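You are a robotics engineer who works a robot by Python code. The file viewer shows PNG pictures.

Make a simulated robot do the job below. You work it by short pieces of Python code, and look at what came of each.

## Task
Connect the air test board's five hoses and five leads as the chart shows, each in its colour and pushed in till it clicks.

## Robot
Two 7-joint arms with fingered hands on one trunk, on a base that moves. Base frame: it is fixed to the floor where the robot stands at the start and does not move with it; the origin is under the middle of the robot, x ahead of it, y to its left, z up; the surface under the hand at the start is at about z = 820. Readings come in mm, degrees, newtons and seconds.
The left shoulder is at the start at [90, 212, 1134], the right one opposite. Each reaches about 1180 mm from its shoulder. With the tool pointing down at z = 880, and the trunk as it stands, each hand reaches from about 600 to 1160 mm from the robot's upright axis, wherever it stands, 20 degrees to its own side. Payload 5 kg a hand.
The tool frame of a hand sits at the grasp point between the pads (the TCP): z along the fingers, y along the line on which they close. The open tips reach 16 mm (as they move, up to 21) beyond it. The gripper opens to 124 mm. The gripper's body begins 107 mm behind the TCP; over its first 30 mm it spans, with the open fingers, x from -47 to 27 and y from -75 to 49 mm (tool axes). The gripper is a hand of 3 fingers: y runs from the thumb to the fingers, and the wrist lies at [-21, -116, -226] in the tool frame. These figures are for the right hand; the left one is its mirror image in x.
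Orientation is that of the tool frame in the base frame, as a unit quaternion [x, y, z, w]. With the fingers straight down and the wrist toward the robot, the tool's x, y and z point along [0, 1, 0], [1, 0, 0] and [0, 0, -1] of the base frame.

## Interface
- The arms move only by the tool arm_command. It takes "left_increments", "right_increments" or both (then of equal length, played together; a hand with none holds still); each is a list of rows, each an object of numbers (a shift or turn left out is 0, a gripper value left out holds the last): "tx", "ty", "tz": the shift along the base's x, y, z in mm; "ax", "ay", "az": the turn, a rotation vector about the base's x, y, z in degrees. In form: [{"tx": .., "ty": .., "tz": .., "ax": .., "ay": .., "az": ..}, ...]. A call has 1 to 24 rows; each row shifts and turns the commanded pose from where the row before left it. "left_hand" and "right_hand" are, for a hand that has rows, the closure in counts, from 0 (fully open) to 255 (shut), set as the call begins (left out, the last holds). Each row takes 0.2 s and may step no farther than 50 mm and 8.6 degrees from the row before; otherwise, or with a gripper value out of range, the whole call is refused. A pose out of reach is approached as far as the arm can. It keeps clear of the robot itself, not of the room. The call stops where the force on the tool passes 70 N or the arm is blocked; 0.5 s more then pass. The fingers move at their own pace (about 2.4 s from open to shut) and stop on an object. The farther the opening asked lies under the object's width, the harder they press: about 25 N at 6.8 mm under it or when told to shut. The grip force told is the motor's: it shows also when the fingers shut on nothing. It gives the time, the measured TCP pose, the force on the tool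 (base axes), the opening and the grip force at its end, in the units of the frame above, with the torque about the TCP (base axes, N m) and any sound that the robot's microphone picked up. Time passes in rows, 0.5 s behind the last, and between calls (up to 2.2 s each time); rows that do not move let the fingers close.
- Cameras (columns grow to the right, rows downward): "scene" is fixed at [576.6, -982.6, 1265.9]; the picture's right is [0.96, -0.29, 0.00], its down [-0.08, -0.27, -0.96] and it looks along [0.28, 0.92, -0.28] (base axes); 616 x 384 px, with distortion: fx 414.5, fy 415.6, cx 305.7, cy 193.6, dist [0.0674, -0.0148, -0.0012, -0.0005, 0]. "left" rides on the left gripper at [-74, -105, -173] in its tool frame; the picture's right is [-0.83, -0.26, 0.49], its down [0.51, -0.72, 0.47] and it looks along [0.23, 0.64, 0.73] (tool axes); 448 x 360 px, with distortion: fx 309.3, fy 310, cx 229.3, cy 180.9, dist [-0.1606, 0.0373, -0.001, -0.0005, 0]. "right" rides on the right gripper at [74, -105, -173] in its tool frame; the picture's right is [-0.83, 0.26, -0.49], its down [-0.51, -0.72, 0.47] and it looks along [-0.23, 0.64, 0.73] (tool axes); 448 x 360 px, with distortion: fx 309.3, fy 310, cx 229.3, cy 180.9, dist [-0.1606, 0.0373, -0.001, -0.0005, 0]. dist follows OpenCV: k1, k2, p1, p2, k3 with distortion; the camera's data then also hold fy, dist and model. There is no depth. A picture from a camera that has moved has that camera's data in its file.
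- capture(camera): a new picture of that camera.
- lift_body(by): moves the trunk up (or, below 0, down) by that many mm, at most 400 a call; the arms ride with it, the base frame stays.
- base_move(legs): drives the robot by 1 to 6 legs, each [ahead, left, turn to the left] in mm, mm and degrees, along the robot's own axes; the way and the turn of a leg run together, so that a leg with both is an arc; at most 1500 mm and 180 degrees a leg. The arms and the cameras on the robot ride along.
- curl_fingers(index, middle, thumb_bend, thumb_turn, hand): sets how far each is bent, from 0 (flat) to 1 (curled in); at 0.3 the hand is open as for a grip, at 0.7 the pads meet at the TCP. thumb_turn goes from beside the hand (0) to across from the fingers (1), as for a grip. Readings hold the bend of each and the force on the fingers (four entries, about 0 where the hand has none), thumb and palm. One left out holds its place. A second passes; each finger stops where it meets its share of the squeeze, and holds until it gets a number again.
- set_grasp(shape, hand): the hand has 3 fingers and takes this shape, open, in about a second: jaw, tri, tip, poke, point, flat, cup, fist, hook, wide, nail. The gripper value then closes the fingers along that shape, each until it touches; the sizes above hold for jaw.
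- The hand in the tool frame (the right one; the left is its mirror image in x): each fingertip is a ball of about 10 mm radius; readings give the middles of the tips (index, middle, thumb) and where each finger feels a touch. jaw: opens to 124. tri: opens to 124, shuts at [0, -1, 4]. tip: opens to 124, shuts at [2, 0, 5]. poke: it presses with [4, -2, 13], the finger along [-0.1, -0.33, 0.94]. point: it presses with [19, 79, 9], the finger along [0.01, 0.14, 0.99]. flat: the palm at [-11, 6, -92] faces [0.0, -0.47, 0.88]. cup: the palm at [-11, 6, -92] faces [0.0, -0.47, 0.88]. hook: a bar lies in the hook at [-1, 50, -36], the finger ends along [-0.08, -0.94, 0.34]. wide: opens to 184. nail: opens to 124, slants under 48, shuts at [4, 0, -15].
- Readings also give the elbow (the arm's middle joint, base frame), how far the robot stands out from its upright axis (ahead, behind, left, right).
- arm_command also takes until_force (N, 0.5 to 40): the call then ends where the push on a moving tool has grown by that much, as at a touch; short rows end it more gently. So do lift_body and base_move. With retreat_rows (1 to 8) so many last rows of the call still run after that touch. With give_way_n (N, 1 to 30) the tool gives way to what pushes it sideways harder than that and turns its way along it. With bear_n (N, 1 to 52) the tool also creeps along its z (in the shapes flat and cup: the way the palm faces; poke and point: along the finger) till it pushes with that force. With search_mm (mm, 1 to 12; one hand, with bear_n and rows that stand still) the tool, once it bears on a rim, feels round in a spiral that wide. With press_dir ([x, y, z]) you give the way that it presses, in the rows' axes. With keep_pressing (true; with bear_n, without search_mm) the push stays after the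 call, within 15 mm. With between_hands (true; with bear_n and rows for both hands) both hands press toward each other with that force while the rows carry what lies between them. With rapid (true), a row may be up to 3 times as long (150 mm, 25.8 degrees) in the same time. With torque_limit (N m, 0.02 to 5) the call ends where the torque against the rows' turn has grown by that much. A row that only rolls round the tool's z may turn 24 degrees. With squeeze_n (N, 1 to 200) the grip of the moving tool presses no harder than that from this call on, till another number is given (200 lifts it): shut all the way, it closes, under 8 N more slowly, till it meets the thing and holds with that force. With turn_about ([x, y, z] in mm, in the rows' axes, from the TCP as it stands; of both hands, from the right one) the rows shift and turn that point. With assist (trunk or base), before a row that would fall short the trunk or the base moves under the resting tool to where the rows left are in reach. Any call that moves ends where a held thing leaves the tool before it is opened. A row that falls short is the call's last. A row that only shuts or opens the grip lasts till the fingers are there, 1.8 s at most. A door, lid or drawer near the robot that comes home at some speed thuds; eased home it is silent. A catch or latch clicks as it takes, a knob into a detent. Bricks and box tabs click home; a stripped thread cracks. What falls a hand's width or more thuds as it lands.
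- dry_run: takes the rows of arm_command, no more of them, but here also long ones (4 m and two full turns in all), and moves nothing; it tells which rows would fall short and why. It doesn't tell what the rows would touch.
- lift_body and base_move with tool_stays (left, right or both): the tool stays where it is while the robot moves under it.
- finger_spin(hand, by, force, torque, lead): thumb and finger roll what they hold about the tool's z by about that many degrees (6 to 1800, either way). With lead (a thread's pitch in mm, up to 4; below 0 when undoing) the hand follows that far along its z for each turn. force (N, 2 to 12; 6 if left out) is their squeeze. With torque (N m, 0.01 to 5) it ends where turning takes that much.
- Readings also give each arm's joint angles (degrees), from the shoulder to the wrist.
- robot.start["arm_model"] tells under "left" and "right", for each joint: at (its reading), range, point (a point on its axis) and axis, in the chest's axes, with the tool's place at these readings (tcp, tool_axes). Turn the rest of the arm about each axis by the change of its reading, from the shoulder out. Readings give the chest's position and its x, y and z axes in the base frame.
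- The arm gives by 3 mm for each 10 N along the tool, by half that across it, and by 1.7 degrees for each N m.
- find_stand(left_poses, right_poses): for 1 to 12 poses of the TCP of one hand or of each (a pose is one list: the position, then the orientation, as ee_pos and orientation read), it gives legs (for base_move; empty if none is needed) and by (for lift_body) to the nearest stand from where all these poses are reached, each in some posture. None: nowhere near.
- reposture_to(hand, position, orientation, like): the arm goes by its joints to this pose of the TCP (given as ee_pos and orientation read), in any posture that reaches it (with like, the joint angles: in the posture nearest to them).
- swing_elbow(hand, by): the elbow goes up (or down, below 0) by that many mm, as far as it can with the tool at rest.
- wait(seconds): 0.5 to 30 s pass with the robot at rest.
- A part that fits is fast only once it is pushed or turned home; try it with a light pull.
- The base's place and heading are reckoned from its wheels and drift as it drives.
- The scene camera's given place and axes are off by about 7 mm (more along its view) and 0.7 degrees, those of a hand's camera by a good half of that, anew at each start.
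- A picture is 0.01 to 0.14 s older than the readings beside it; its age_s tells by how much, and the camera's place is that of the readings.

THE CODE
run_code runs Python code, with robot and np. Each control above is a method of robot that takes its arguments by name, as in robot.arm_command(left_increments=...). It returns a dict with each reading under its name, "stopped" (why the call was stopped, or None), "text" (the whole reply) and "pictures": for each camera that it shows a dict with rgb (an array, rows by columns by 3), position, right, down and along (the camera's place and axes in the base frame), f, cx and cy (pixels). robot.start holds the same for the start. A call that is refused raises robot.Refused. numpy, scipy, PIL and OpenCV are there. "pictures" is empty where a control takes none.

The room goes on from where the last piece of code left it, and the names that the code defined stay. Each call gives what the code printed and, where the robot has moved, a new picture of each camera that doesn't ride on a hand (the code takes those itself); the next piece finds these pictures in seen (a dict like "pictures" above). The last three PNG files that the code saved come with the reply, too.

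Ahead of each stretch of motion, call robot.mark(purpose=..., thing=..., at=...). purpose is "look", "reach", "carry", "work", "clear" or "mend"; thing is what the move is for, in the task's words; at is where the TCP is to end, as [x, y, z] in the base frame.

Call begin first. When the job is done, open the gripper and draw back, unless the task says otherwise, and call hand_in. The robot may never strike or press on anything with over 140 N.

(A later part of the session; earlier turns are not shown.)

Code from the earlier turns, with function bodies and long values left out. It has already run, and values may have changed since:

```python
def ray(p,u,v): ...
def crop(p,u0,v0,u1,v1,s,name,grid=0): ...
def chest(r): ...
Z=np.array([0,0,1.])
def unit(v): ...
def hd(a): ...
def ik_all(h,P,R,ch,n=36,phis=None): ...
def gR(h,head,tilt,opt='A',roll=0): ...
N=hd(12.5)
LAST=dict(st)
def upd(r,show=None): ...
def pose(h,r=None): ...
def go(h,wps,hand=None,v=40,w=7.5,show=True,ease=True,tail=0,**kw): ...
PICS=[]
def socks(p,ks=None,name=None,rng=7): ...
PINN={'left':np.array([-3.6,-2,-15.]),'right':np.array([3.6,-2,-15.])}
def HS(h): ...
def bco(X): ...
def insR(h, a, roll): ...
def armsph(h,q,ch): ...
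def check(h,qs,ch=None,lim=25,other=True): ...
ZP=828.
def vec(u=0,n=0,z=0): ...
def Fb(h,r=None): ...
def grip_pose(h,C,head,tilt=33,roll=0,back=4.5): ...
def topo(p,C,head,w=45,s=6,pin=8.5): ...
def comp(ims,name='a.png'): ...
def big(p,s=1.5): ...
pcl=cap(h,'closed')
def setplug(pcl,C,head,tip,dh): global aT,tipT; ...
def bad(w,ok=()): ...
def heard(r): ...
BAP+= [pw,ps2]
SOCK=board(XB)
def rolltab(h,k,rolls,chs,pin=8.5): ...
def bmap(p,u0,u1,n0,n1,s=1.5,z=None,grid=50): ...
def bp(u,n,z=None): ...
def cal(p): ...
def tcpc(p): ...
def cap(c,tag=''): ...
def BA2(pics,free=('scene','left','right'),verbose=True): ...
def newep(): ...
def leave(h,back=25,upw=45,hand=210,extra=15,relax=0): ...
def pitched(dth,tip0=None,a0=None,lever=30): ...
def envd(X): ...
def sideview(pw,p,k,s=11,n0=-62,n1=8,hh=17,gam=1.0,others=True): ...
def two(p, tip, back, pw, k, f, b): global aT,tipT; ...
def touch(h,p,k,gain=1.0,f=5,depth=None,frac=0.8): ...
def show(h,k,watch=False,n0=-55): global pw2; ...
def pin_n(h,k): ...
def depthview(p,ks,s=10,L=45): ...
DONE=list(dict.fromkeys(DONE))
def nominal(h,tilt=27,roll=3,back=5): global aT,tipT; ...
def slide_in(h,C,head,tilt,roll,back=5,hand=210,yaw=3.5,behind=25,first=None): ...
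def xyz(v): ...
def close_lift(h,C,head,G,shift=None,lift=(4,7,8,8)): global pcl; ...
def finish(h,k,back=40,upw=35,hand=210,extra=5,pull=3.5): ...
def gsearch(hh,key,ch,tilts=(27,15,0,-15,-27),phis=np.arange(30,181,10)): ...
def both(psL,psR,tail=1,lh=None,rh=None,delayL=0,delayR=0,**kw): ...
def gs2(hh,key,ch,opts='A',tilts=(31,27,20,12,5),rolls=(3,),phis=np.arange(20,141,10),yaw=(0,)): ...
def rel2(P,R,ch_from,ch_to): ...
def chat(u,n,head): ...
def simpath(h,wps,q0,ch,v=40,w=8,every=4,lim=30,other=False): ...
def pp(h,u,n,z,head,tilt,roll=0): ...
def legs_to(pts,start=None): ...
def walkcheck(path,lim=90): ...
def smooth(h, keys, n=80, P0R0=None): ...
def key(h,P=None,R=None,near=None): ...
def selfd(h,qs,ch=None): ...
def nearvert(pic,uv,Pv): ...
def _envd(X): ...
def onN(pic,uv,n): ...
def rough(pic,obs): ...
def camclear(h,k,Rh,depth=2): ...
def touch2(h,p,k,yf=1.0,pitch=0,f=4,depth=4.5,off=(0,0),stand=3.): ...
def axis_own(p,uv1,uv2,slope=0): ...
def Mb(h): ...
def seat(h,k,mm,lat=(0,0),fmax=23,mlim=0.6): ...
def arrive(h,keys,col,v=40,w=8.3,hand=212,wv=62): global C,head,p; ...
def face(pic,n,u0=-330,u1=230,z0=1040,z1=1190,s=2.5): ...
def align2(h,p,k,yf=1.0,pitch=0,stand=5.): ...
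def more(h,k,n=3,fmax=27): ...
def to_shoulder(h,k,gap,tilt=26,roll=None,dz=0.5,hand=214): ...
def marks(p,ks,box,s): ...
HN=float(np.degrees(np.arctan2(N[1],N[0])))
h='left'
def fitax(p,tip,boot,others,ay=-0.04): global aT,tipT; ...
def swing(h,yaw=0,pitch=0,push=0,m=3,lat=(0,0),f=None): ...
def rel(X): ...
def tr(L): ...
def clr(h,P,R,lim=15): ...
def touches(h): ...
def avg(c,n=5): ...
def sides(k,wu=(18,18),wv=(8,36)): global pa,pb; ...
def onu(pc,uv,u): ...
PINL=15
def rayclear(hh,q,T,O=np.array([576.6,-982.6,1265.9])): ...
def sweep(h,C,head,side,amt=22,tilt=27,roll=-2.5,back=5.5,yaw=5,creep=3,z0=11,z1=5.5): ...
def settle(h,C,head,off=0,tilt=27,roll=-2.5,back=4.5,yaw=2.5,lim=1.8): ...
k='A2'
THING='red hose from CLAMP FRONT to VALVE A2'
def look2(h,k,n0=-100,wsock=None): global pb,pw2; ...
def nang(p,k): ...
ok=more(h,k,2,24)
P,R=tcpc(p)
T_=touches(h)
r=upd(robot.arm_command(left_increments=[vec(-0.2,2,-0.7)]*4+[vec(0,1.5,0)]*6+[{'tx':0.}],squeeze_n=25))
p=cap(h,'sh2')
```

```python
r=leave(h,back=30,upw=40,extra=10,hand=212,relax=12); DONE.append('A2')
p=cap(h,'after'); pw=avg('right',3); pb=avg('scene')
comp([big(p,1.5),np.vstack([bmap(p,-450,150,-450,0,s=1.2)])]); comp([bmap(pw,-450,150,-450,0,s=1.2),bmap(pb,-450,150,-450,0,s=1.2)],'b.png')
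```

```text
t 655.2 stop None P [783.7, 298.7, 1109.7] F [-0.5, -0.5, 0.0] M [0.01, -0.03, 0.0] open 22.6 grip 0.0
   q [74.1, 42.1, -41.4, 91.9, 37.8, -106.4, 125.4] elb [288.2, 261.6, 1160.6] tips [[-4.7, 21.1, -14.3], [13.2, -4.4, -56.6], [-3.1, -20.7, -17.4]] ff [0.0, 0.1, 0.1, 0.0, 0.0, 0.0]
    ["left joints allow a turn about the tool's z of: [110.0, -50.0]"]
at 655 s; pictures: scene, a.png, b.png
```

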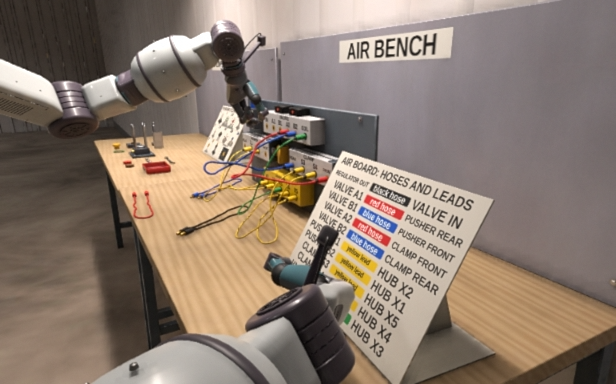

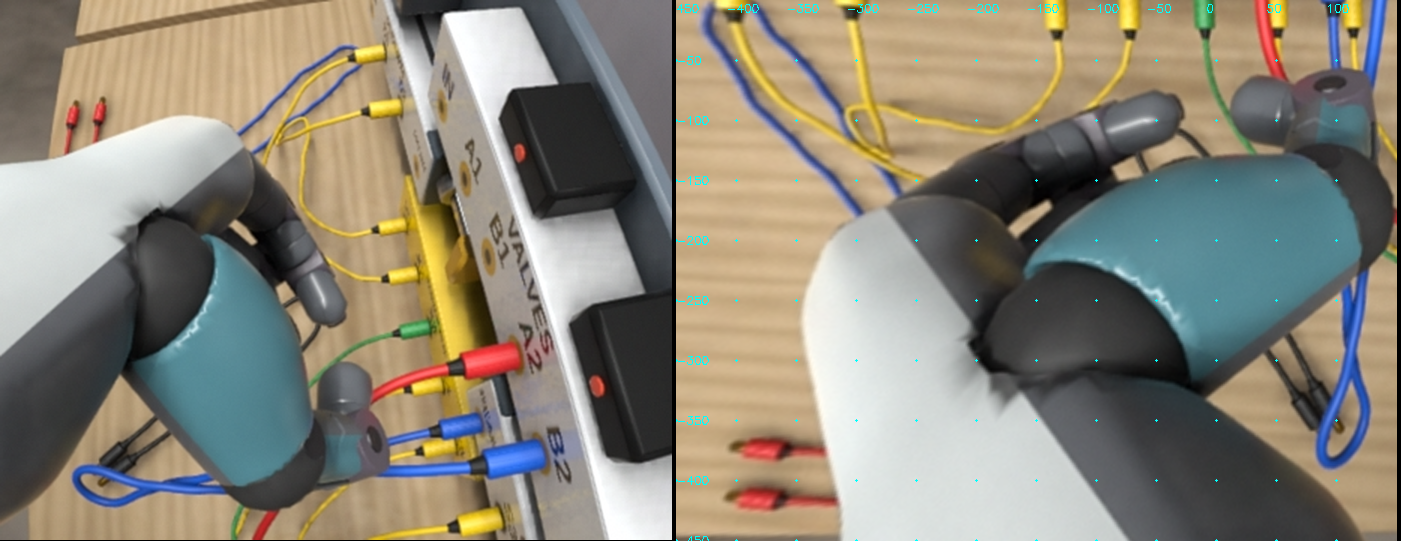

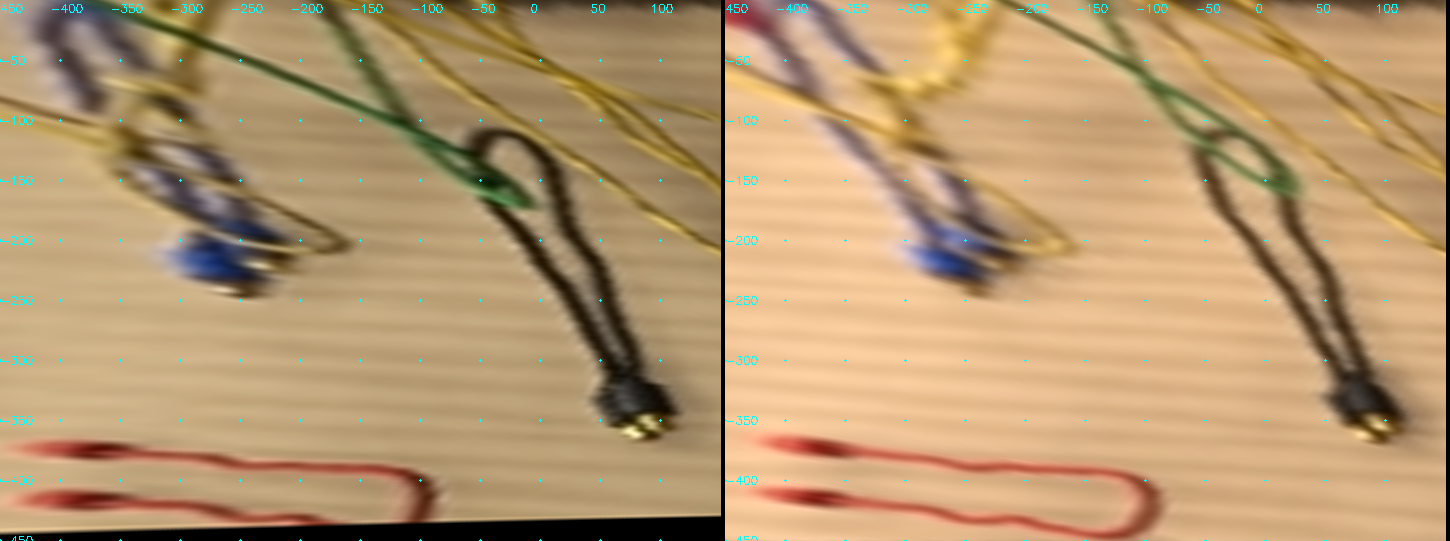

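```python
tipT=np.array([-36.8,-2,-2.]); aT=unit(np.array([-0.96,0,0.27]))
cands=[(150,-860,HN+8),(220,-860,HN+8),(290,-860,HN+8),(220,-800,HN+20),(300,-800,HN+25)]
chs=[chat(*c) for c in cands]
for k_,rl in [('PF',[0,10]),('B1',[-20,-10])]: rolltab('left',k_,rl,chs,pin=15)
C=bp(-245,-198,ZP); head=-128
G,R=grip_pose('left',C,head+3,28,-2.5); print(clr('left',G,R,60))
for c,ch_ in zip(cands,chs):
    print(c[:2]); 
    for ph,q,m,E in ik_all('left',G,R,ch_,phis=[50,80,110]):
        if m>0: print('  ',ph,q.round(),round(m),bco(E)[0].round())
```

```text
PF roll 0 {'pS2': (13, 'mPIP')} 25@110 27@110 | 28@110 30@110 | 33@110 33@110 | 27@110 29@110 | 34@110 34@110 |
PF roll 10 {} 22@120 24@120 | 23@120 23@120 | 26@110 26@110 | 23@120 24@120 | 27@110 27@110 |
B1 roll -20 {'pA2': (14, 'tIP')} 24@100 34@110 | 28@100 35@110 | 31@100 34@110 | 26@100 36@110 | 33@110 36@110 |
B1 roll -10 {'pA2': (8, 'tIP'), 'cA2': (13, 'tIP')} 22@110 27@120 | 25@110 28@110 | 29@110 31@110 | 24@110 29@120 | 31@110 31@110 |
{'table': (0, 'itip'), 'cS1': (46, 'body')}
(150, -860)
   50 [ 56.  35. -31.  61.  88. -86. -45.] 29 [-359. -610. 1047.]
   50 [ 56.  35. -31.  61. -92.  86. 135.] 29 [-359. -610. 1047.]
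   80 [ 70.  44. -66.  61. 114. -71. -48.] 44 [-415. -596. 1134.]
   80 [ 70.  44. -66.  61. -66.  71. 132.] 40 [-415. -596. 1134.]
   110 [  90.   45. -107.   61.  145.  -59.  -59.] 19 [-425. -556. 1229.]
   110 [  90.   45. -107.   61.  -35.   59.  121.] 40 [-425. -556. 1229.]
(220, -860)
   50 [ 59.  35. -30.  51.  88. -90. -53.] 25 [-297. -596. 1068.]
   50 [ 59.  35. -30.  51. -92.  90. 127.] 25 [-297. -596. 1068.]
   80 [ 71.  44. -65.  51. 116. -77. -55.] 38 [-343. -590. 1140.]
   80 [ 71.  44. -65.  51. -64.  77. 125.] 38 [-343. -590. 1140.]
   110 [  88.   45. -104.   51.  145.  -67.  -64.] 19 [-354. -558. 1218.]
   110 [  88.   45. -104.   51.  -35.   67.  116.] 43 [-354. -558. 1218.]
(290, -860)
   50 [ 66.  35. -31.  36.  88. -93. -63.] 22 [-228. -566. 1103.]
   50 [ 66.  35. -31.  36. -92.  93. 117.] 22 [-228. -566. 1103.]
   80 [ 74.  41. -65.  36. 116. -84. -65.] 31 [-258. -564. 1150.]
   80 [ 74.  41. -65.  36. -64.  84. 115.] 31 [-258. -564. 1150.]
   110 [  86.   42. -102.   36.  146.  -76.  -71.] 18 [-266. -545. 1201.]
   110 [  86.   42. -102.   36.  -34.   76.  109.] 34 [-266. -545. 1201.]
(220, -800)
   50 [ 62.  28. -38.  54.  88. -90. -52.] 25 [-301. -598. 1061.]
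   50 [ 62.  28. -38.  54. -92.  90. 128.] 25 [-301. -598. 1061.]
   80 [ 75.  36. -72.  54. 115. -76. -54.] 39 [-351. -591. 1138.]
   80 [ 75.  36. -72.  54. -65.  76. 126.] 39 [-351. -591. 1138.]
   110 [  91.   36. -109.   54.  145.  -65.  -64.] 19 [-363. -557. 1222.]
   110 [  91.   36. -109.   54.  -35.   65.  116.] 38 [-363. -557. 1222.]
(300, -800)
   50 [ 74.  20. -43.  29.  87. -93. -67.] 22 [-205. -550. 1120.]
   50 [ 74.  20. -43.  29. -93.  93. 113.] 22 [-205. -550. 1120.]
   80 [ 81.  23. -75.  29. 117. -86. -69.] 27 [-227. -549. 1154.]
   80 [ 81.  23. -75.  29. -63.  86. 111.] 27 [-227. -549. 1154.]
   110 [  89.   23. -107.   29.  146.  -80.  -74.] 18 [-233. -535. 1192.]
   110 [  89.   23. -107.   29.  -34.   80.  106.] 27 [-233. -535. 1192.]
at 655 s; pictures: none, as the robot has not moved
```

```python
k='PF'; THING='blue hose to PUSHER FRONT'
SD=(200,-860,LAST['robot x, y, heading'][2]); legs,path=legs_to([SD]); wc=walkcheck(path); print(legs,wc)
if all(v[0]>35 for v in wc.values()):
    robot.mark(purpose='reach',thing=THING,at=list(map(float,C)))
    r=upd(robot.base_move(legs=legs)); print(r['stopped'],r['robot x, y, heading'])
    newep(); pr=cap('right','D reg'); pl=cap('left','D reg')
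    comp([marks(pl,['OUT','IN','PR','PF','A1','B1'],(150,0,448,360),2),marks(pr,['IN','A1','B1','PF','PR','COIL','S4','CF'],(0,60,200,260),4)])
```

```text
[[47.2, 324.3, 0.0]] {('left', 'board'): (78, 'ttip', 7), ('left', 'pB2'): (88, 'tIP', 0), ('left', 'cB2'): (83, 'tIP', 0), ('left', 'pA2'): (65, 'ttip', 0), ('left', 'cA2'): (56, 'ttip', 0), ('right', 'table'): (88, 'body', 0), ('right', 'chart'): (85, 'iPIP', 0), 'body': (406, 0)}
None [72.4, -43.2, 23.3]
at 659 s; pictures: scene, a.png
```

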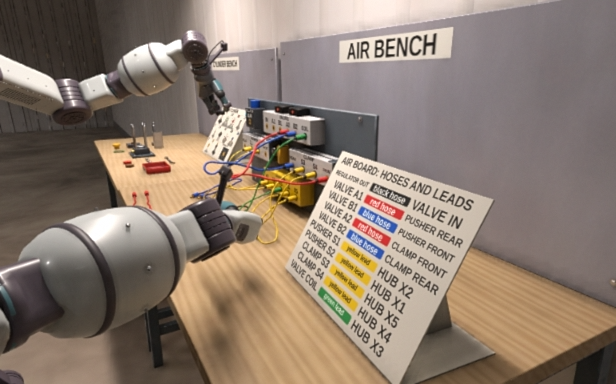

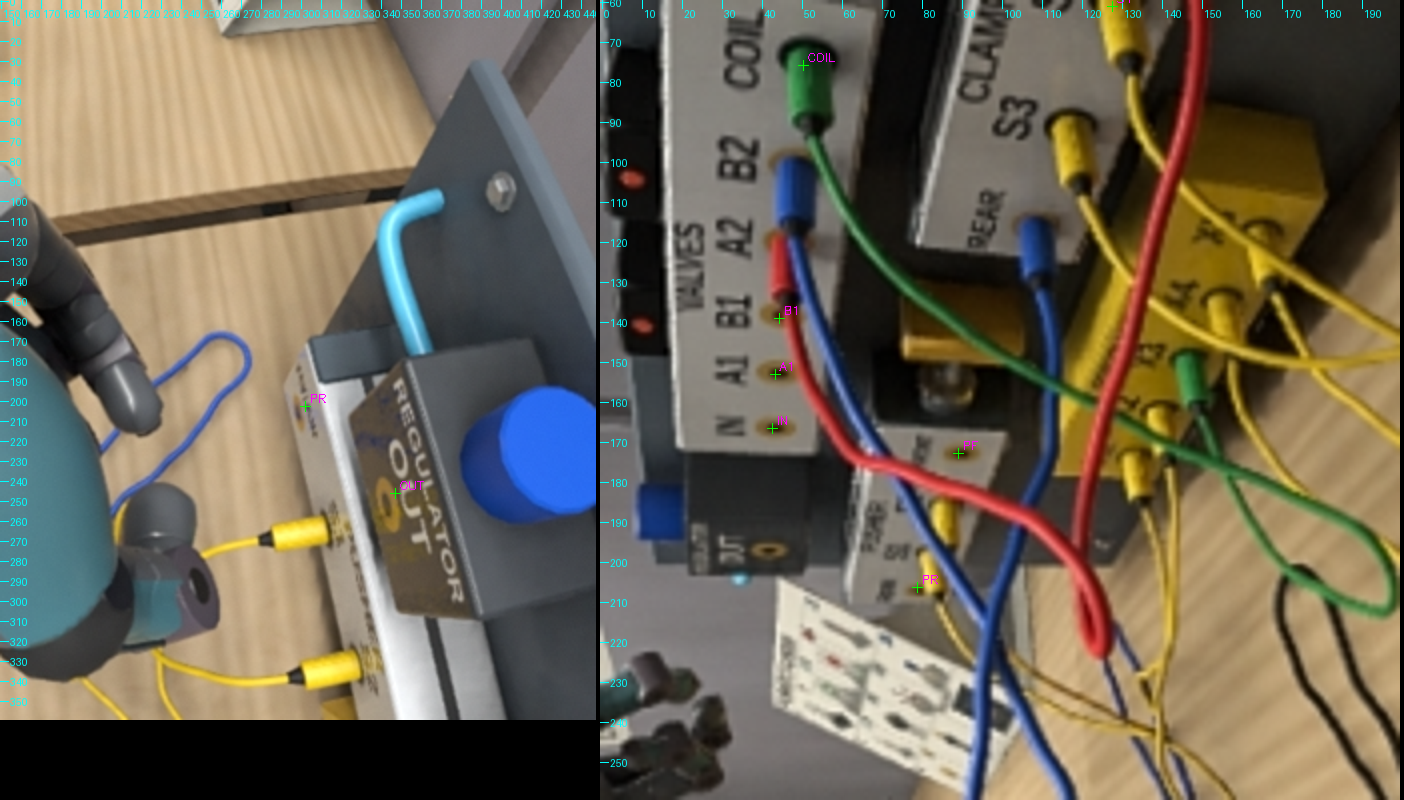

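```python
pr=avg('right',3); pl=avg('left',3)
rough(pl,{'OUT':(342.5,252),'PR':(298,207)})
print(list(socks(pr,['IN','A1','OUT','PF'],rng=6)),list(socks(pl,['OUT','PR'],rng=6)))
BAP.append(pr); BAP.append(pl); BA2(BAP,free=())
HN=float(np.degrees(np.arctan2(N[1],N[0]))); print(HN,bco(np.r_[LAST['robot x, y, heading'][:2],0]))
comp([big(pr,1.6),big(pl,1.6)]); comp([bmap(pr,-450,0,-350,20,s=1.6),bmap(pl,-450,0,-350,20,s=1.6)],'b.png')
```

```text
rough [-1.  -4.   0.7] 0.4
['IN', 'OUT'] []
Traceback (most recent call last):
  File "code316", line 4, in <module>
    BAP.append(pr); BAP.append(pl); BA2(BAP,free=())
                                    ~~~^^^^^^^^^^^^^
  File "code76", line 51, in BA2
    s=least_squares(res,x0,loss='soft_l1',f_scale=2,x_scale='jac',max_nfev=15); x=s.x
  File "code76", line 42, in res
    r.append(((proj(pc,[S[e][k] for k in so])-np.array(list(so.values())))/q.get('sig',0.2)).ravel())
               ~~~~^^^^^^^^^^^^^^^^^^^^^^^^^^
  File "code2", line 9, in proj
    X=np.atleast_2d(np.array(X,float)); c=(X-p['position'])@Rc(p).T
                                           ~^~~~~~~~~~~~~~
ValueError: operands could not be broadcast together with shapes (1,0) (3,)
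at 659 s; pictures: none, as the robot has not moved
```

```python
pl['so']={'OUT':np.array([342.5,252.]),'PR':np.array([298.,207.])}; pl['sig']=0.8
pr['so'].update({'PF':np.array([89.2,172.6]),'A1':np.array([43.3,152.2])}); pr['sig']=0.3
BA2(BAP,free=())
HN=float(np.degrees(np.arctan2(N[1],N[0]))); print(HN,bco(np.r_[LAST['robot x, y, heading'][:2],0]))
comp([big(pr,1.6),marks(pr,['IN','A1','B1','PF','PR','OUT'],(25,125,115,215),6)]); comp([bmap(pr,-450,0,-350,20,s=1.6),bmap(pl,-450,0,-350,20,s=1.6)],'b.png')
```

```text
cost 47.1 418 {0: [869.13, 333.96, 12.67, 881.77], 1: [871.47, 329.31, 12.94, 883.02], 3: [860.86, 350.69, 13.12, 882.28], 4: [847.01, 364.74, 15.19, 883.0], 5: [853.89, 374.76, 14.75, 881.96], 6: [854.21, 371.22, 15.59, 881.93]} sd [1.16 0.93 0.25 0.61]
[[-2.96  3.62  5.99  0.31  0.24 -0.15]
 [ 2.23  2.02 -3.81 -0.07  0.01  0.43]] [0.01 0.01 0.01 0.01 0.01 0.01]
15.592051005307862 [[ 189.02541015 -864.42831679    0.        ]]
at 659 s; pictures: a.png, b.png
```

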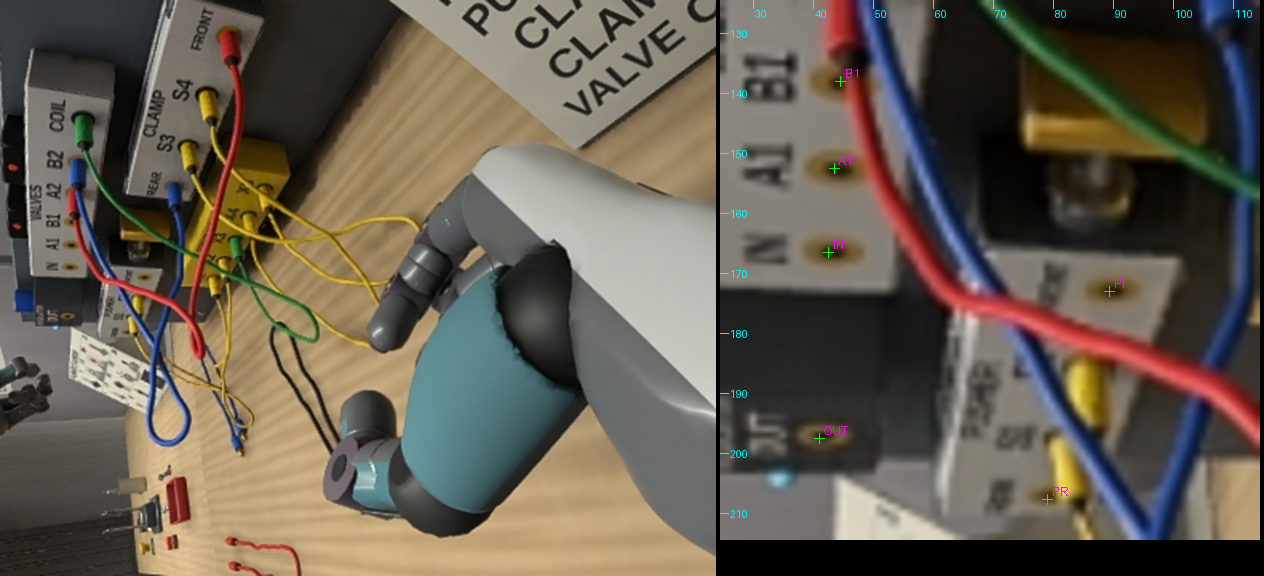

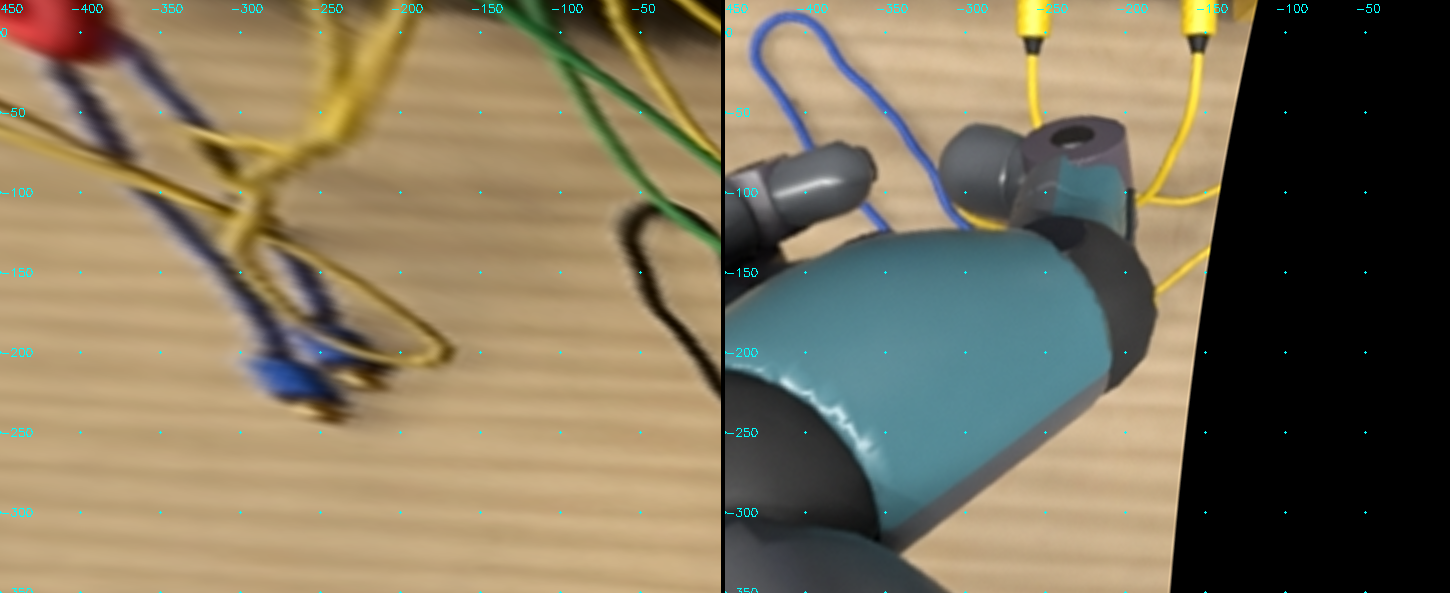

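```python
pA=[q for q in PICS if q.get('tag')=='after' and q['cam']=='left'][-1]
comp([crop(pr,70,180,180,300,6,'tmp.jpg',10),crop(pA,150,20,280,200,4,'tmp.jpg',10)])
old=[(i,q.get('tag'),q['cam'],q.get('ep')) for i,q in enumerate(PICS) if q.get('ep') in(4,) and q['cam']!='scene']; print(old)
```

```text
[(180, 'C', 'right', 4), (181, 'C', 'left', 4), (183, 'hover', 'right', 4), (184, 'w', 'left', 4), (186, 'X4 pre', 'right', 4), (187, 'w', 'left', 4), (190, 'X4 pre', 'right', 4), (191, 'w', 'left', 4), (192, 'X4 pre', 'right', 4), (193, 'w', 'left', 4), (194, 'X4 pre', 'right', 4), (195, 'w', 'left', 4), (196, 'X4', 'right', 4), (197, 'X4', 'right', 4), (199, 'pre', 'right', 4), (200, 'down', 'right', 4), (201, 'closed', 'right', 4), (202, 'lifted', 'right', 4), (203, 'X5 pre', 'right', 4), (204, 'w', 'left', 4), (206, 'X5 pre', 'right', 4), (207, 'w', 'left', 4), (208, 'X5', 'right', 4), (209, 'X5', 'right', 4), (211, 'w', 'left', 4), (212, 'after X5', 'right', 4), (213, 'pre', 'right', 4), (214, 'down', 'right', 4), (215, 'closed', 'right', 4), (216, 'lifted', 'right', 4), (217, 'down', 'right', 4), (218, 'closed', 'right', 4), (219, 'lifted', 'right', 4), (220, 'apex', 'right', 4), (222, 'CR pre', 'right', 4), (223, 'w', 'left', 4), (225, 'CR pre', 'right', 4), (226, 'w', 'left', 4), (227, 'CR pre', 'right', 4), (228, 'w', 'left', 4), (229, 'CR pre', 'right', 4), (230, 'w', 'left', 4), (231, 'CR', 'right', 4), (232, 'CR pre', 'right', 4), (233, 'w', 'left', 4), (234, 'CR pre', 'right', 4), (235, 'w', 'left', 4), (237, 'after CR', 'right', 4), (238, 'pre', 'right', 4), (239, 'down', 'right', 4), (240, 'closed', 'right', 4), (241, 'lifted', 'right', 4), (242, 'B2 pre', 'right', 4), (243, 'w', 'left', 4), (245, 'B2 pre', 'right', 4), (246, 'w', 'left', 4), (247, 'B2 pre',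 'right', 4), (248, 'w', 'left', 4), (249, 'B2 pre', 'right', 4), (250, 'w', 'left', 4), (251, 'B2 after', 'left', 4), (252, 'B2 after', 'right', 4)]
at 659 s; pictures: a.png
```

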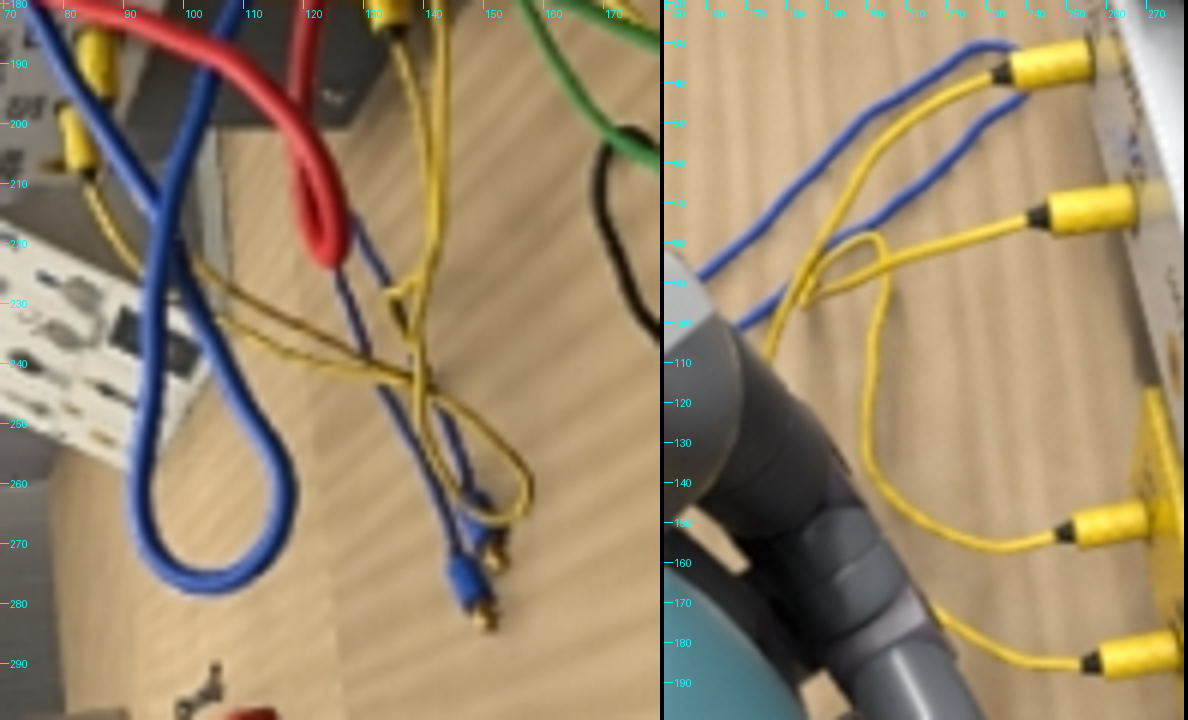

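```python
def poly3(pa_,A,pb_,B):
    ca,cb=cal(pa_),cal(pb_); B=np.array(B,float); t=np.linspace(0,len(B)-1,60*len(B)); Bd=np.c_[np.interp(t,range(len(B)),B[:,0]),np.interp(t,range(len(B)),B[:,1])]
    db=np.array([ray(cb,*x) for x in Bd]); out=[]
    for x in A:
        da=ray(ca,*x); n=np.cross(da,db); e=abs(n@(cb['position']-ca['position']))/np.linalg.norm(n,axis=1); j=np.argmin(e)
        out.append(np.r_[bco(tr([(ca,*x),(cb,*Bd[j])]))[0],e[j]])
    return np.array(out).round()
S1p=[(84,210),(92,223),(105,233),(118,239),(135,243),(148,249),(156,257),(157,263)]
print(poly3(pA,[(232,39),(215,45),(202,57),(193,72),(184,90),(176,108)],pr,S1p))
print(poly3(pA,[(241,74),(222,80),(205,86),(184,95)],pr,[(88,197),(94,211),(103,225),(120,235),(135,241)]))
print(bco(tr([(cal(pA),201,78),(cal(pr),134,229)])).round())
```

```text
[[-251.  -39.  975.    0.]
 [-259.  -64.  960.    0.]
 [-261.  -86.  936.    0.]
 [-243. -104.  925.    0.]
 [-228. -123.  902.    0.]
 [-253. -149.  819.    0.]]
[[-186.  -37.  973.    0.]
 [-188.  -64.  963.    0.]
 [-194.  -89.  948.    0.]
 [-253. -126.  854.    5.]]
[[-289.  -86.  844.]]
at 659 s; pictures: none, as the robot has not moved
```

```python
YC=np.array([(-251,-39,975),(-259,-64,960),(-261,-86,936),(-243,-104,925),(-228,-125,900),(-212,-152,862),(-175,-198,830),(-165,-190,855),(-130,-140,865),(-186,-37,973),(-194,-89,948),(-225,-112,900),(-253,-126,854),(-289,-86,844)],float)
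def cordclr(h,qs,pts=None):
    pts=YC if pts is None else pts; best=(1e9,)
    for i,q in enumerate(qs):
        X,r_,nm=armsph(h,q,chest(LAST)); D=np.linalg.norm(bco(X)[:,None]-pts[None],axis=2)-r_[:,None]; j,l=np.unravel_index(D.argmin(),D.shape)
        if D[j,l]<best[0]: best=(int(D[j,l]),nm[j],pts[l].tolist(),i)
    return best
C=bp(-245,-198,ZP); head=-128
k0=key(h,near=HN); kf=(-322,-199,915,head,28,-2.5); print(k0)
keys=[k0,(-300,-170,1105,-30,24,-10),(-320,-215,1030,-95,26,-4),kf]
qs=simpath(h,smooth(h,keys),np.array(LAST[h+'_joint angles']),chest(LAST),40,8.3,lim=50,every=3,other=True); print(cordclr(h,qs))
```

```text
(np.float64(-274.7), np.float64(-86.2), np.float64(1124.4), np.float64(22.3), np.float64(24.0), np.float64(-20.0))
   0 [-277.  -95. 1124.] [  73.   44.  -41.   94.   39. -105.  122.] m 10 elb [-382. -579. 1165.]
   3 [-289. -138. 1117.] [ 69.  54. -41. 102.  45. -93. 102.] m 22 elb [-430. -648. 1175.]
   6 [-300. -169. 1105.] [ 64.  61. -39. 104.  55. -77.  79.] m 38 elb [-460. -707. 1191.]
   9 [-309. -191. 1087.] [ 60.  66. -38. 100.  71. -65.  49.] m 44 elb [-473. -740. 1201.]
   12 [-316. -209. 1059.] [ 58.  65. -37.  92.  90. -64.  13.] m 51 elb [-470. -738. 1191.]
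   15 [-321. -215. 1017.] [ 61.  58. -37.  79. 101. -75. -18.] m 40 elb [-445. -695. 1163.]
   18 [-322. -203.  932.] [ 67.  46. -42.  57. 102. -90. -48.] m 25 elb [-389. -611. 1136.]
   19 [-322. -199.  915.] [ 68.  43. -43.  52. 101. -92. -53.] m 23 elb [-376. -594. 1134.]
  min m 10 {}
(56, 'iPIP', [-243.0, -104.0, 925.0], 19)
at 659 s; pictures: none, as the robot has not moved
```

```python
arrive(h,keys,'b',wv=80)
comp([big(p,2)],'b.png')
```

```text
t 663.3 stop None P [575.0, 624.0, 899.6] F [-0.2, 0.8, -0.2] M [0.03, 0.01, 0.01] open 22.6 grip 0.0
   q [67.6, 43.1, -41.4, 51.6, 99.8, -93.1, -53.3] elb [183.9, 572.6, 1130.6] tips [[-4.7, 21.1, -14.3], [13.2, -4.4, -56.6], [-3.1, -20.7, -17.4]] ff [0.0, 0.1, 0.0, 0.0, 0.1, 0.0]
    ["left joints allow a turn about the tool's z of: [30.0, -200.0]"]
(array([597.41359376, 550.37926195, 828.        ]), np.float64(-127.39212458275118), np.float64(31.872117033436567), np.float64(18.41276074760984))
board [[-241.6 -199.2  828. ]]
at 663 s; pictures: scene, a.png, b.png
```

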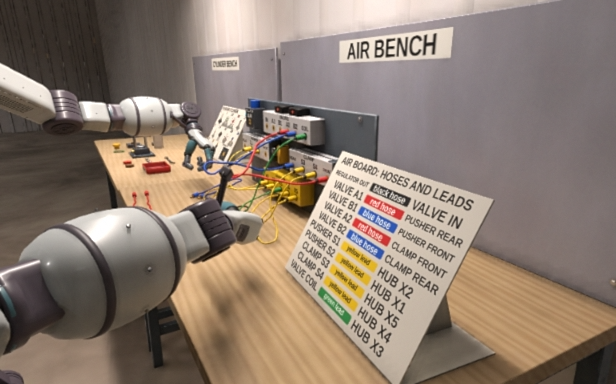

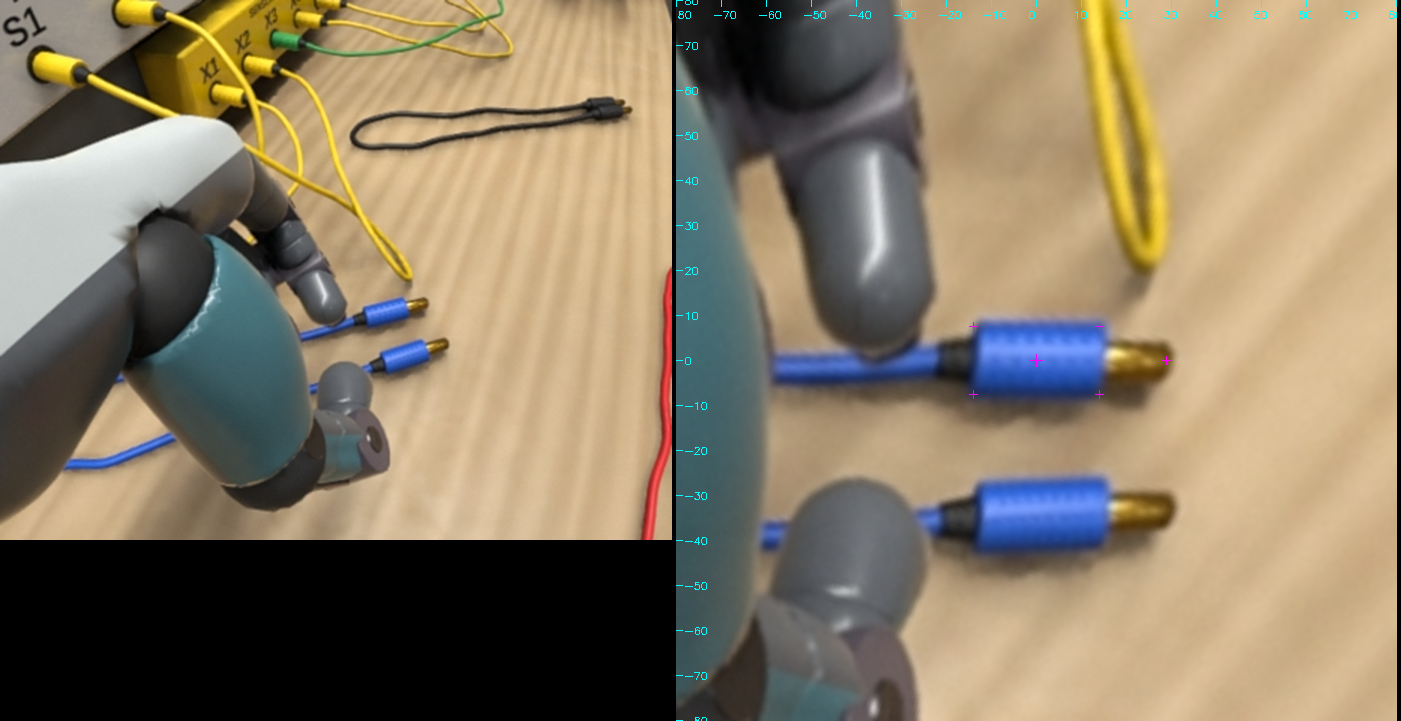

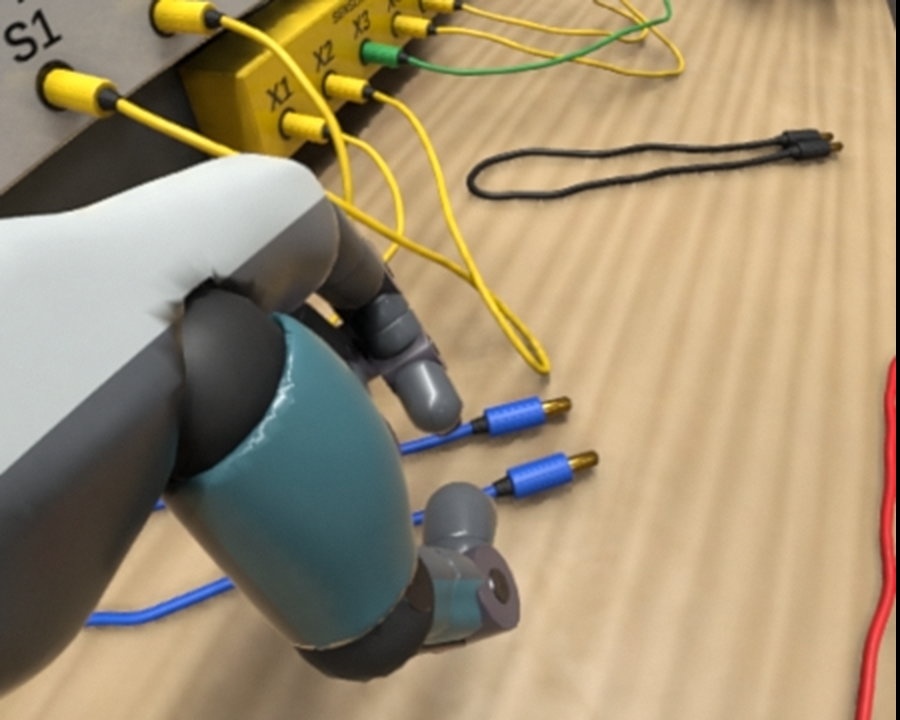

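```python
def plc(B): return ((np.array([bp(*b[:3]) for b in B])-C)@np.c_[hd(head),hd(head+90),Z]+[0,0,7]).round()
A1_=poly3(p,[(57,50),(100,73),(165,99),(200,121),(233,138),(255,158),(268,174),(273,184)],pr,S1p+[(153,266)]); print(np.c_[A1_,plc(A1_)])
A2_=poly3(p,[(187,48),(208,60),(220,95),(230,128),(245,152),(260,174),(270,185)],pr,[(143,181),(142,210),(140,228),(139,243),(141,255),(147,263),(153,266)]); print(np.c_[A2_,plc(A2_)])
```

```text
[[-251.  -34.  978.    0. -138.   92.  157.]
 [-249.  -69.  961.    0. -108.   72.  140.]
 [-227. -109.  928.    0.  -63.   66.  107.]
 [-211. -131.  896.    0.  -36.   65.   75.]
 [-188. -155.  861.    0.   -3.   69.   40.]
 [-184. -178.  834.    0.   18.   59.   13.]
 [-192. -196.  824.    0.   27.   42.    3.]
 [-208. -205.  829.    2.   25.   23.    8.]]
[[ -62.  -42.  878.    6.  -17.  238.   57.]
 [ -78.  -78.  877.    0.    2.  204.   56.]
 [-135. -119.  870.    0.    0.  133.   49.]
 [-179. -148.  865.    0.   -3.   81.   44.]
 [-201. -172.  858.    0.    3.   49.   37.]
 [-211. -192.  844.    0.   13.   29.   23.]
 [-210. -204.  829.    0.   23.   22.    8.]]
at 663 s; pictures: none, as the robot has not moved
```

```python
CR_=C.copy(); CL_=C+1.0*hd(head)-34.3*hd(head+90)
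C2=sweep(h,CL_,head,-1,33,tilt=28,yaw=0,creep=0,back=3.5)
comp([big(PICS[-1],1.5),topo(PICS[-1],C-30*hd(head+90),head,w=70,s=4.5,pin=PINL)])
```

```text
[-0.5 31.2  6. ] [0.2, 0.9, 0.7] [0.1, 0.0, 0.0, 0.0, 0.0, 0.0]
at 667 s; pictures: scene, a.png
```

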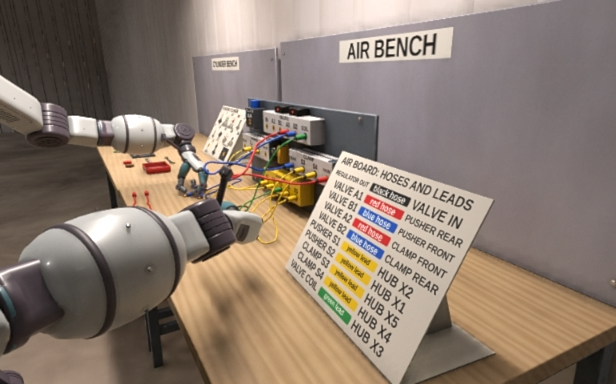

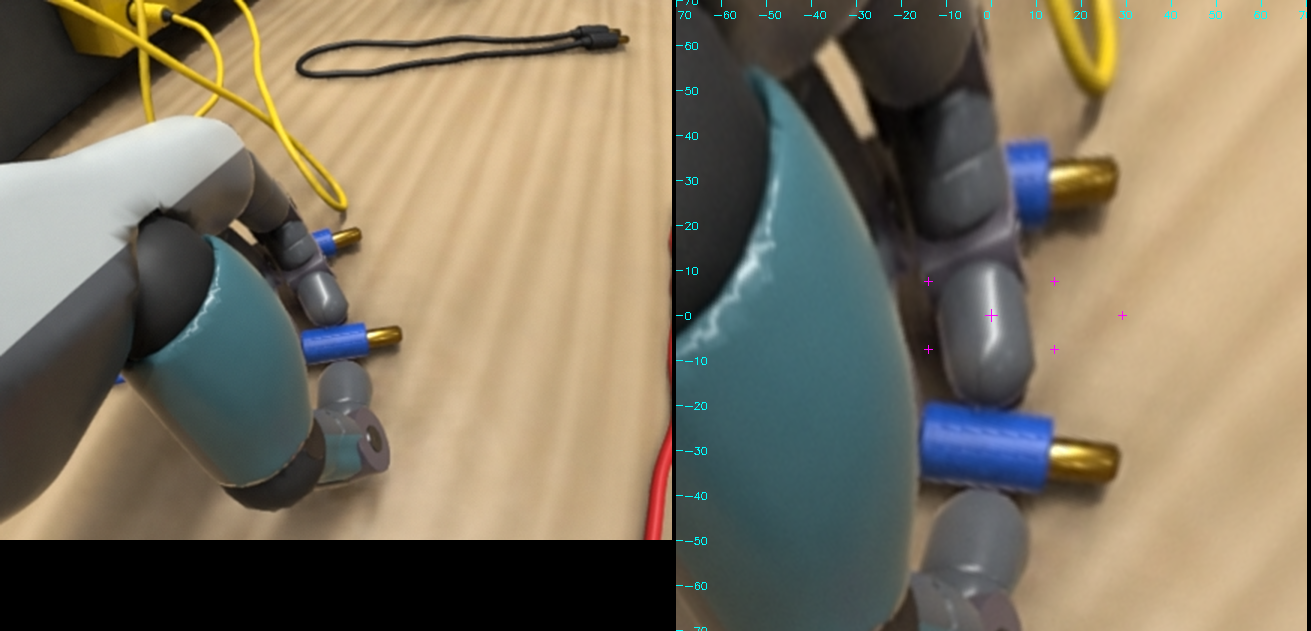

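```python
C=CR_-1.2*hd(head); lf=hd(head+90); P,R0=pose(h)
G,R=grip_pose(h,C+1.0*lf,head+2.5,28,-2.5,4.5)
robot.mark(purpose='reach',thing=THING,at=list(map(float,G)))
r=go(h,[(P+13*Z+3*lf-2*hd(head),R0),((P+G)/2*[1,1,0]+(G[2]+22)*Z-9*hd(head),R),(G+19*Z-11*hd(head)-3*lf,R),(G+7*Z-8*hd(head),R)],v=17,w=6,show=False)
p=settle(h,C,head,off=1.0,tilt=28)
```

```text
down [-0.4  0.   0.2] [-0.3, -0.7, 1.7] [2.0, 0.1, 0.0, 0.0, 0.6, 0.0]
closed: dz -0.6 open 9.6 grip 11.4
lifted: open 7.6 grip 11.2 None
at 674 s; pictures: scene, a.png
```

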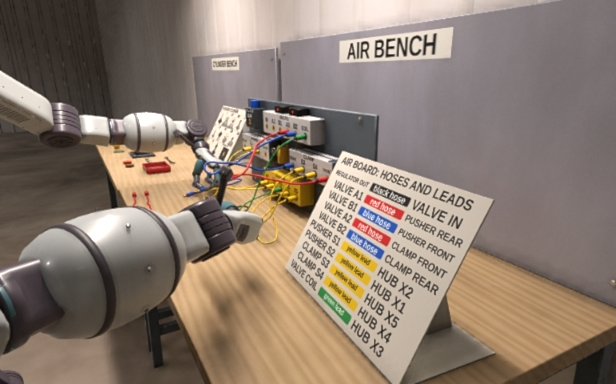

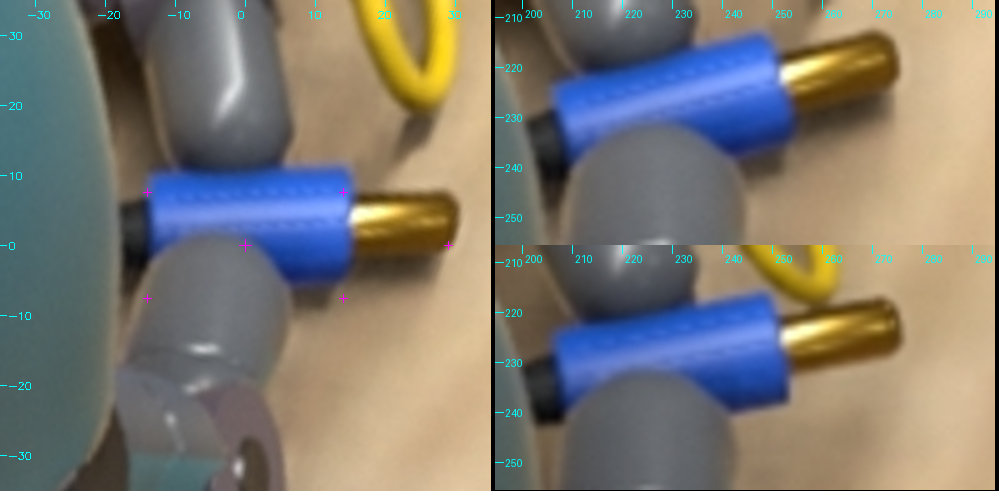

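```python
setplug(pcl,C,head,(30.2,3.2),1)
for i in(227,229,231,232,234): 
    q=PICS[i]; print(i,q['tag'],bco(cal(q)['position'])[0].round(),key('right',*tcpc(q),near=HN)[3:])
tipT=np.array([-36.5,-1.5,-0.5]); X,r_=HS(h)
for tl in(18,22,26):
  for rl in(-8,0,8):
    R=gR(h,HN,tl,'A',rl); P=SOCK[k]-16*N-R@PINN[h]; print(tl,rl,'cam',bco(P+R@X[-3])[0].round(),{a:b for a,b in clr(h,P,R,25).items() if a!='board'})
```

```text
tipT [-33.5  -1.8   1.9] aT [-0.883 -0.023  0.469] px [[274.8 217.9]]
227 CR pre [   6.  -31. 1165.] (np.float64(19.1), np.float64(21.4), np.float64(5.0))
229 CR pre [   5.  -22. 1169.] (np.float64(19.1), np.float64(21.5), np.float64(4.9))
231 CR [   4.  -16. 1170.] (np.float64(18.7), np.float64(21.4), np.float64(4.9))
232 CR pre [   5.  -47. 1167.] (np.float64(7.4), np.float64(26.0), np.float64(4.9))
234 CR pre [   4.  -39. 1166.] (np.float64(7.5), np.float64(26.2), np.float64(4.9))
18 -8 cam [ -37.    2. 1167.] {'pS2': (4, 'iPIP'), 'cS2': (10, 'mPIP')}
18 0 cam [ -12.    2. 1154.] {'pS2': (11, 'mPIP'), 'cS2': (14, 'mPIP')}
18 8 cam [  11.    2. 1138.] {'pS2': (15, 'iDIP'), 'cS2': (19, 'mPIP')}
22 -8 cam [ -37.  -10. 1167.] {'pS2': (4, 'iPIP'), 'cS2': (9, 'mPIP')}
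22 0 cam [ -12.  -10. 1155.] {'pS2': (10, 'mPIP'), 'cS2': (13, 'mPIP')}
22 8 cam [  11.  -10. 1139.] {'pS2': (15, 'mPIP'), 'cS2': (18, 'mPIP')}
26 -8 cam [ -37.  -22. 1167.] {'pS2': (3, 'iPIP'), 'cS2': (8, 'iPIP')}
26 0 cam [ -12.  -22. 1155.] {'pS2': (10, 'mPIP'), 'cS2': (12, 'mPIP')}
26 8 cam [  11.  -22. 1139.] {'pS2': (14, 'mPIP'), 'cS2': (16, 'mPIP')}
at 674 s; pictures: none, as the robot has not moved
```

```python
tipT=np.array([-35.5,-2,0.5]); aT=unit(np.array([-0.91,0,0.42]))
R=insR(h,aT,-6); P=SOCK[k]-20*N-R@tipT; kf=key(h,P,R,near=HN); k0=key(h,near=head); print(k0,kf)
keys=[k0,(-244,-232,912,head+12,36,-2),(-208,-268,990,head+62,44,-3),(-145,-195,1022,head+118,40,-5),(-117,-85,994,kf[3]-2,kf[4]+3,kf[5]),kf]
wl=smooth(h,keys); qs=simpath(h,wl,np.array(LAST[h+'_joint angles']),chest(LAST),28,6.5,lim=25,every=3,other=True); print(cordclr(h,qs[2:]))
w=check(h,qs); print(bad(w))
```

```text
(np.float64(-245.2), np.float64(-192.8), np.float64(854.7), np.float64(-125.1), np.float64(28.2), np.float64(-2.5)) (np.float64(-115.1), np.float64(-55.5), np.float64(982.6), np.float64(15.6), np.float64(24.8), np.float64(-6.0))
   0 [-245. -202.  867.] [ 61.  42. -42.  60. 100. -85. -45.] m 30 elb [-361. -612. 1095.]
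   3 [-242. -241.  929.] [ 53.  51. -36.  75. 107. -78. -25.] m 37 elb [-408. -687. 1102.]
   6 [-229. -258.  961.] [ 43.  59. -31.  90. 107. -61.  -5.] m 54 elb [-442. -759. 1120.]
   9 [-214. -267.  984.] [ 36.  67. -31. 104.  97. -41.  21.] m 40 elb [-469. -812. 1160.]
   12 [-196. -263. 1000.] [ 35.  71. -33. 115.  62. -34.  68.] m 29 elb [-478. -829. 1182.]
   15 [-174. -241. 1013.] [ 33.  62. -28. 122.  33. -54.  99.] m 22 elb [-449. -807. 1118.]
   18 [-151. -207. 1021.] [ 40.  48. -31. 123.  17. -79. 112.] m 21 elb [-389. -738. 1048.]
   21 [-128. -147. 1013.] [  50.   34.  -37.  112.    7. -100.  119.] m 15 elb [-306. -634. 1018.]
   24 [-116.  -67.  987.] [  60.   23.  -41.   92.    5. -106.  119.] m 9 elb [-233. -546. 1035.]
   25 [-115.  -55.  983.] [  61.   22.  -41.   89.    5. -106.  119.] m 9 elb [-225. -536. 1040.]
  min m 9 {('cS2', 'iDIP'): (17, 25), ('pS2', 'iDIP'): (21, 25), ('pS2', 'iPIP'): (23, 25), ('cS2', 'iPIP'): (17, 25), ('cS2', 'mPIP'): (18, 25)}
(30, 'iDIP', [-186.0, -37.0, 973.0], 23)
{}
at 674 s; pictures: none, as the robot has not moved
```

```python
robot.mark(purpose='carry',thing=THING,at=list(map(float,P)))
r=go(h,wl,v=28,w=6.5,tail=2)
look2(h,k,wsock=['IN','OUT','A1'])
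```

```text
t 679.3 stop None P [734.8, 460.1, 981.7] F [0.5, -1.2, -1.1] M [0.0, -0.04, 0.01] open 5.3 grip 13.6
   q [56.8, 25.5, -39.3, 99.3, 4.2, -106.6, 119.1] elb [238.2, 458.7, 1022.8] tips [[-6.3, 11.8, -13.8], [12.1, -3.0, -70.6], [-2.2, -14.8, -16.9]] ff [21.0, 0.0, 0.0, 0.0, 21.0, 0.1]
    ["left joints allow a turn about the tool's z of: [130.0, -50.0]"]
t 680.7 stop None P [770.3, 467.1, 965.4] F [0.7, -1.0, 0.4] M [0.0, -0.01, -0.02] open 5.1 grip 11.1
   q [60.4, 21.3, -39.7, 89.6, 3.7, -106.4, 117.8] elb [275.3, 439.1, 1031.0] tips [[-6.0, 13.2, -13.7], [12.1, -3.0, -70.6], [-2.5, -14.8, -16.2]] ff [10.3, 0.0, 0.1, 0.0, 10.8, 0.0]
    ["left joints allow a turn about the tool's z of: [120.0, -20.0]"]
watcher ['IN', 'OUT'] [-0.   0.1 -0.3  0.1 -0.   0.1]
socks ['IN', 'PF'] [ 1.7  0.1 -1.5  0.  -0.  -0. ]
err u,n,z [  1.3 -22.3  -1.7] axis [0. 1. 0.] tip px [[276.8 215.8]]
contacts [[-6.2, -55.1, -5.6], [7.3, -55.9, -6.2]] [  0.6 -55.5  -5.9]
at 681 s; pictures: scene, a.png, b.png
```

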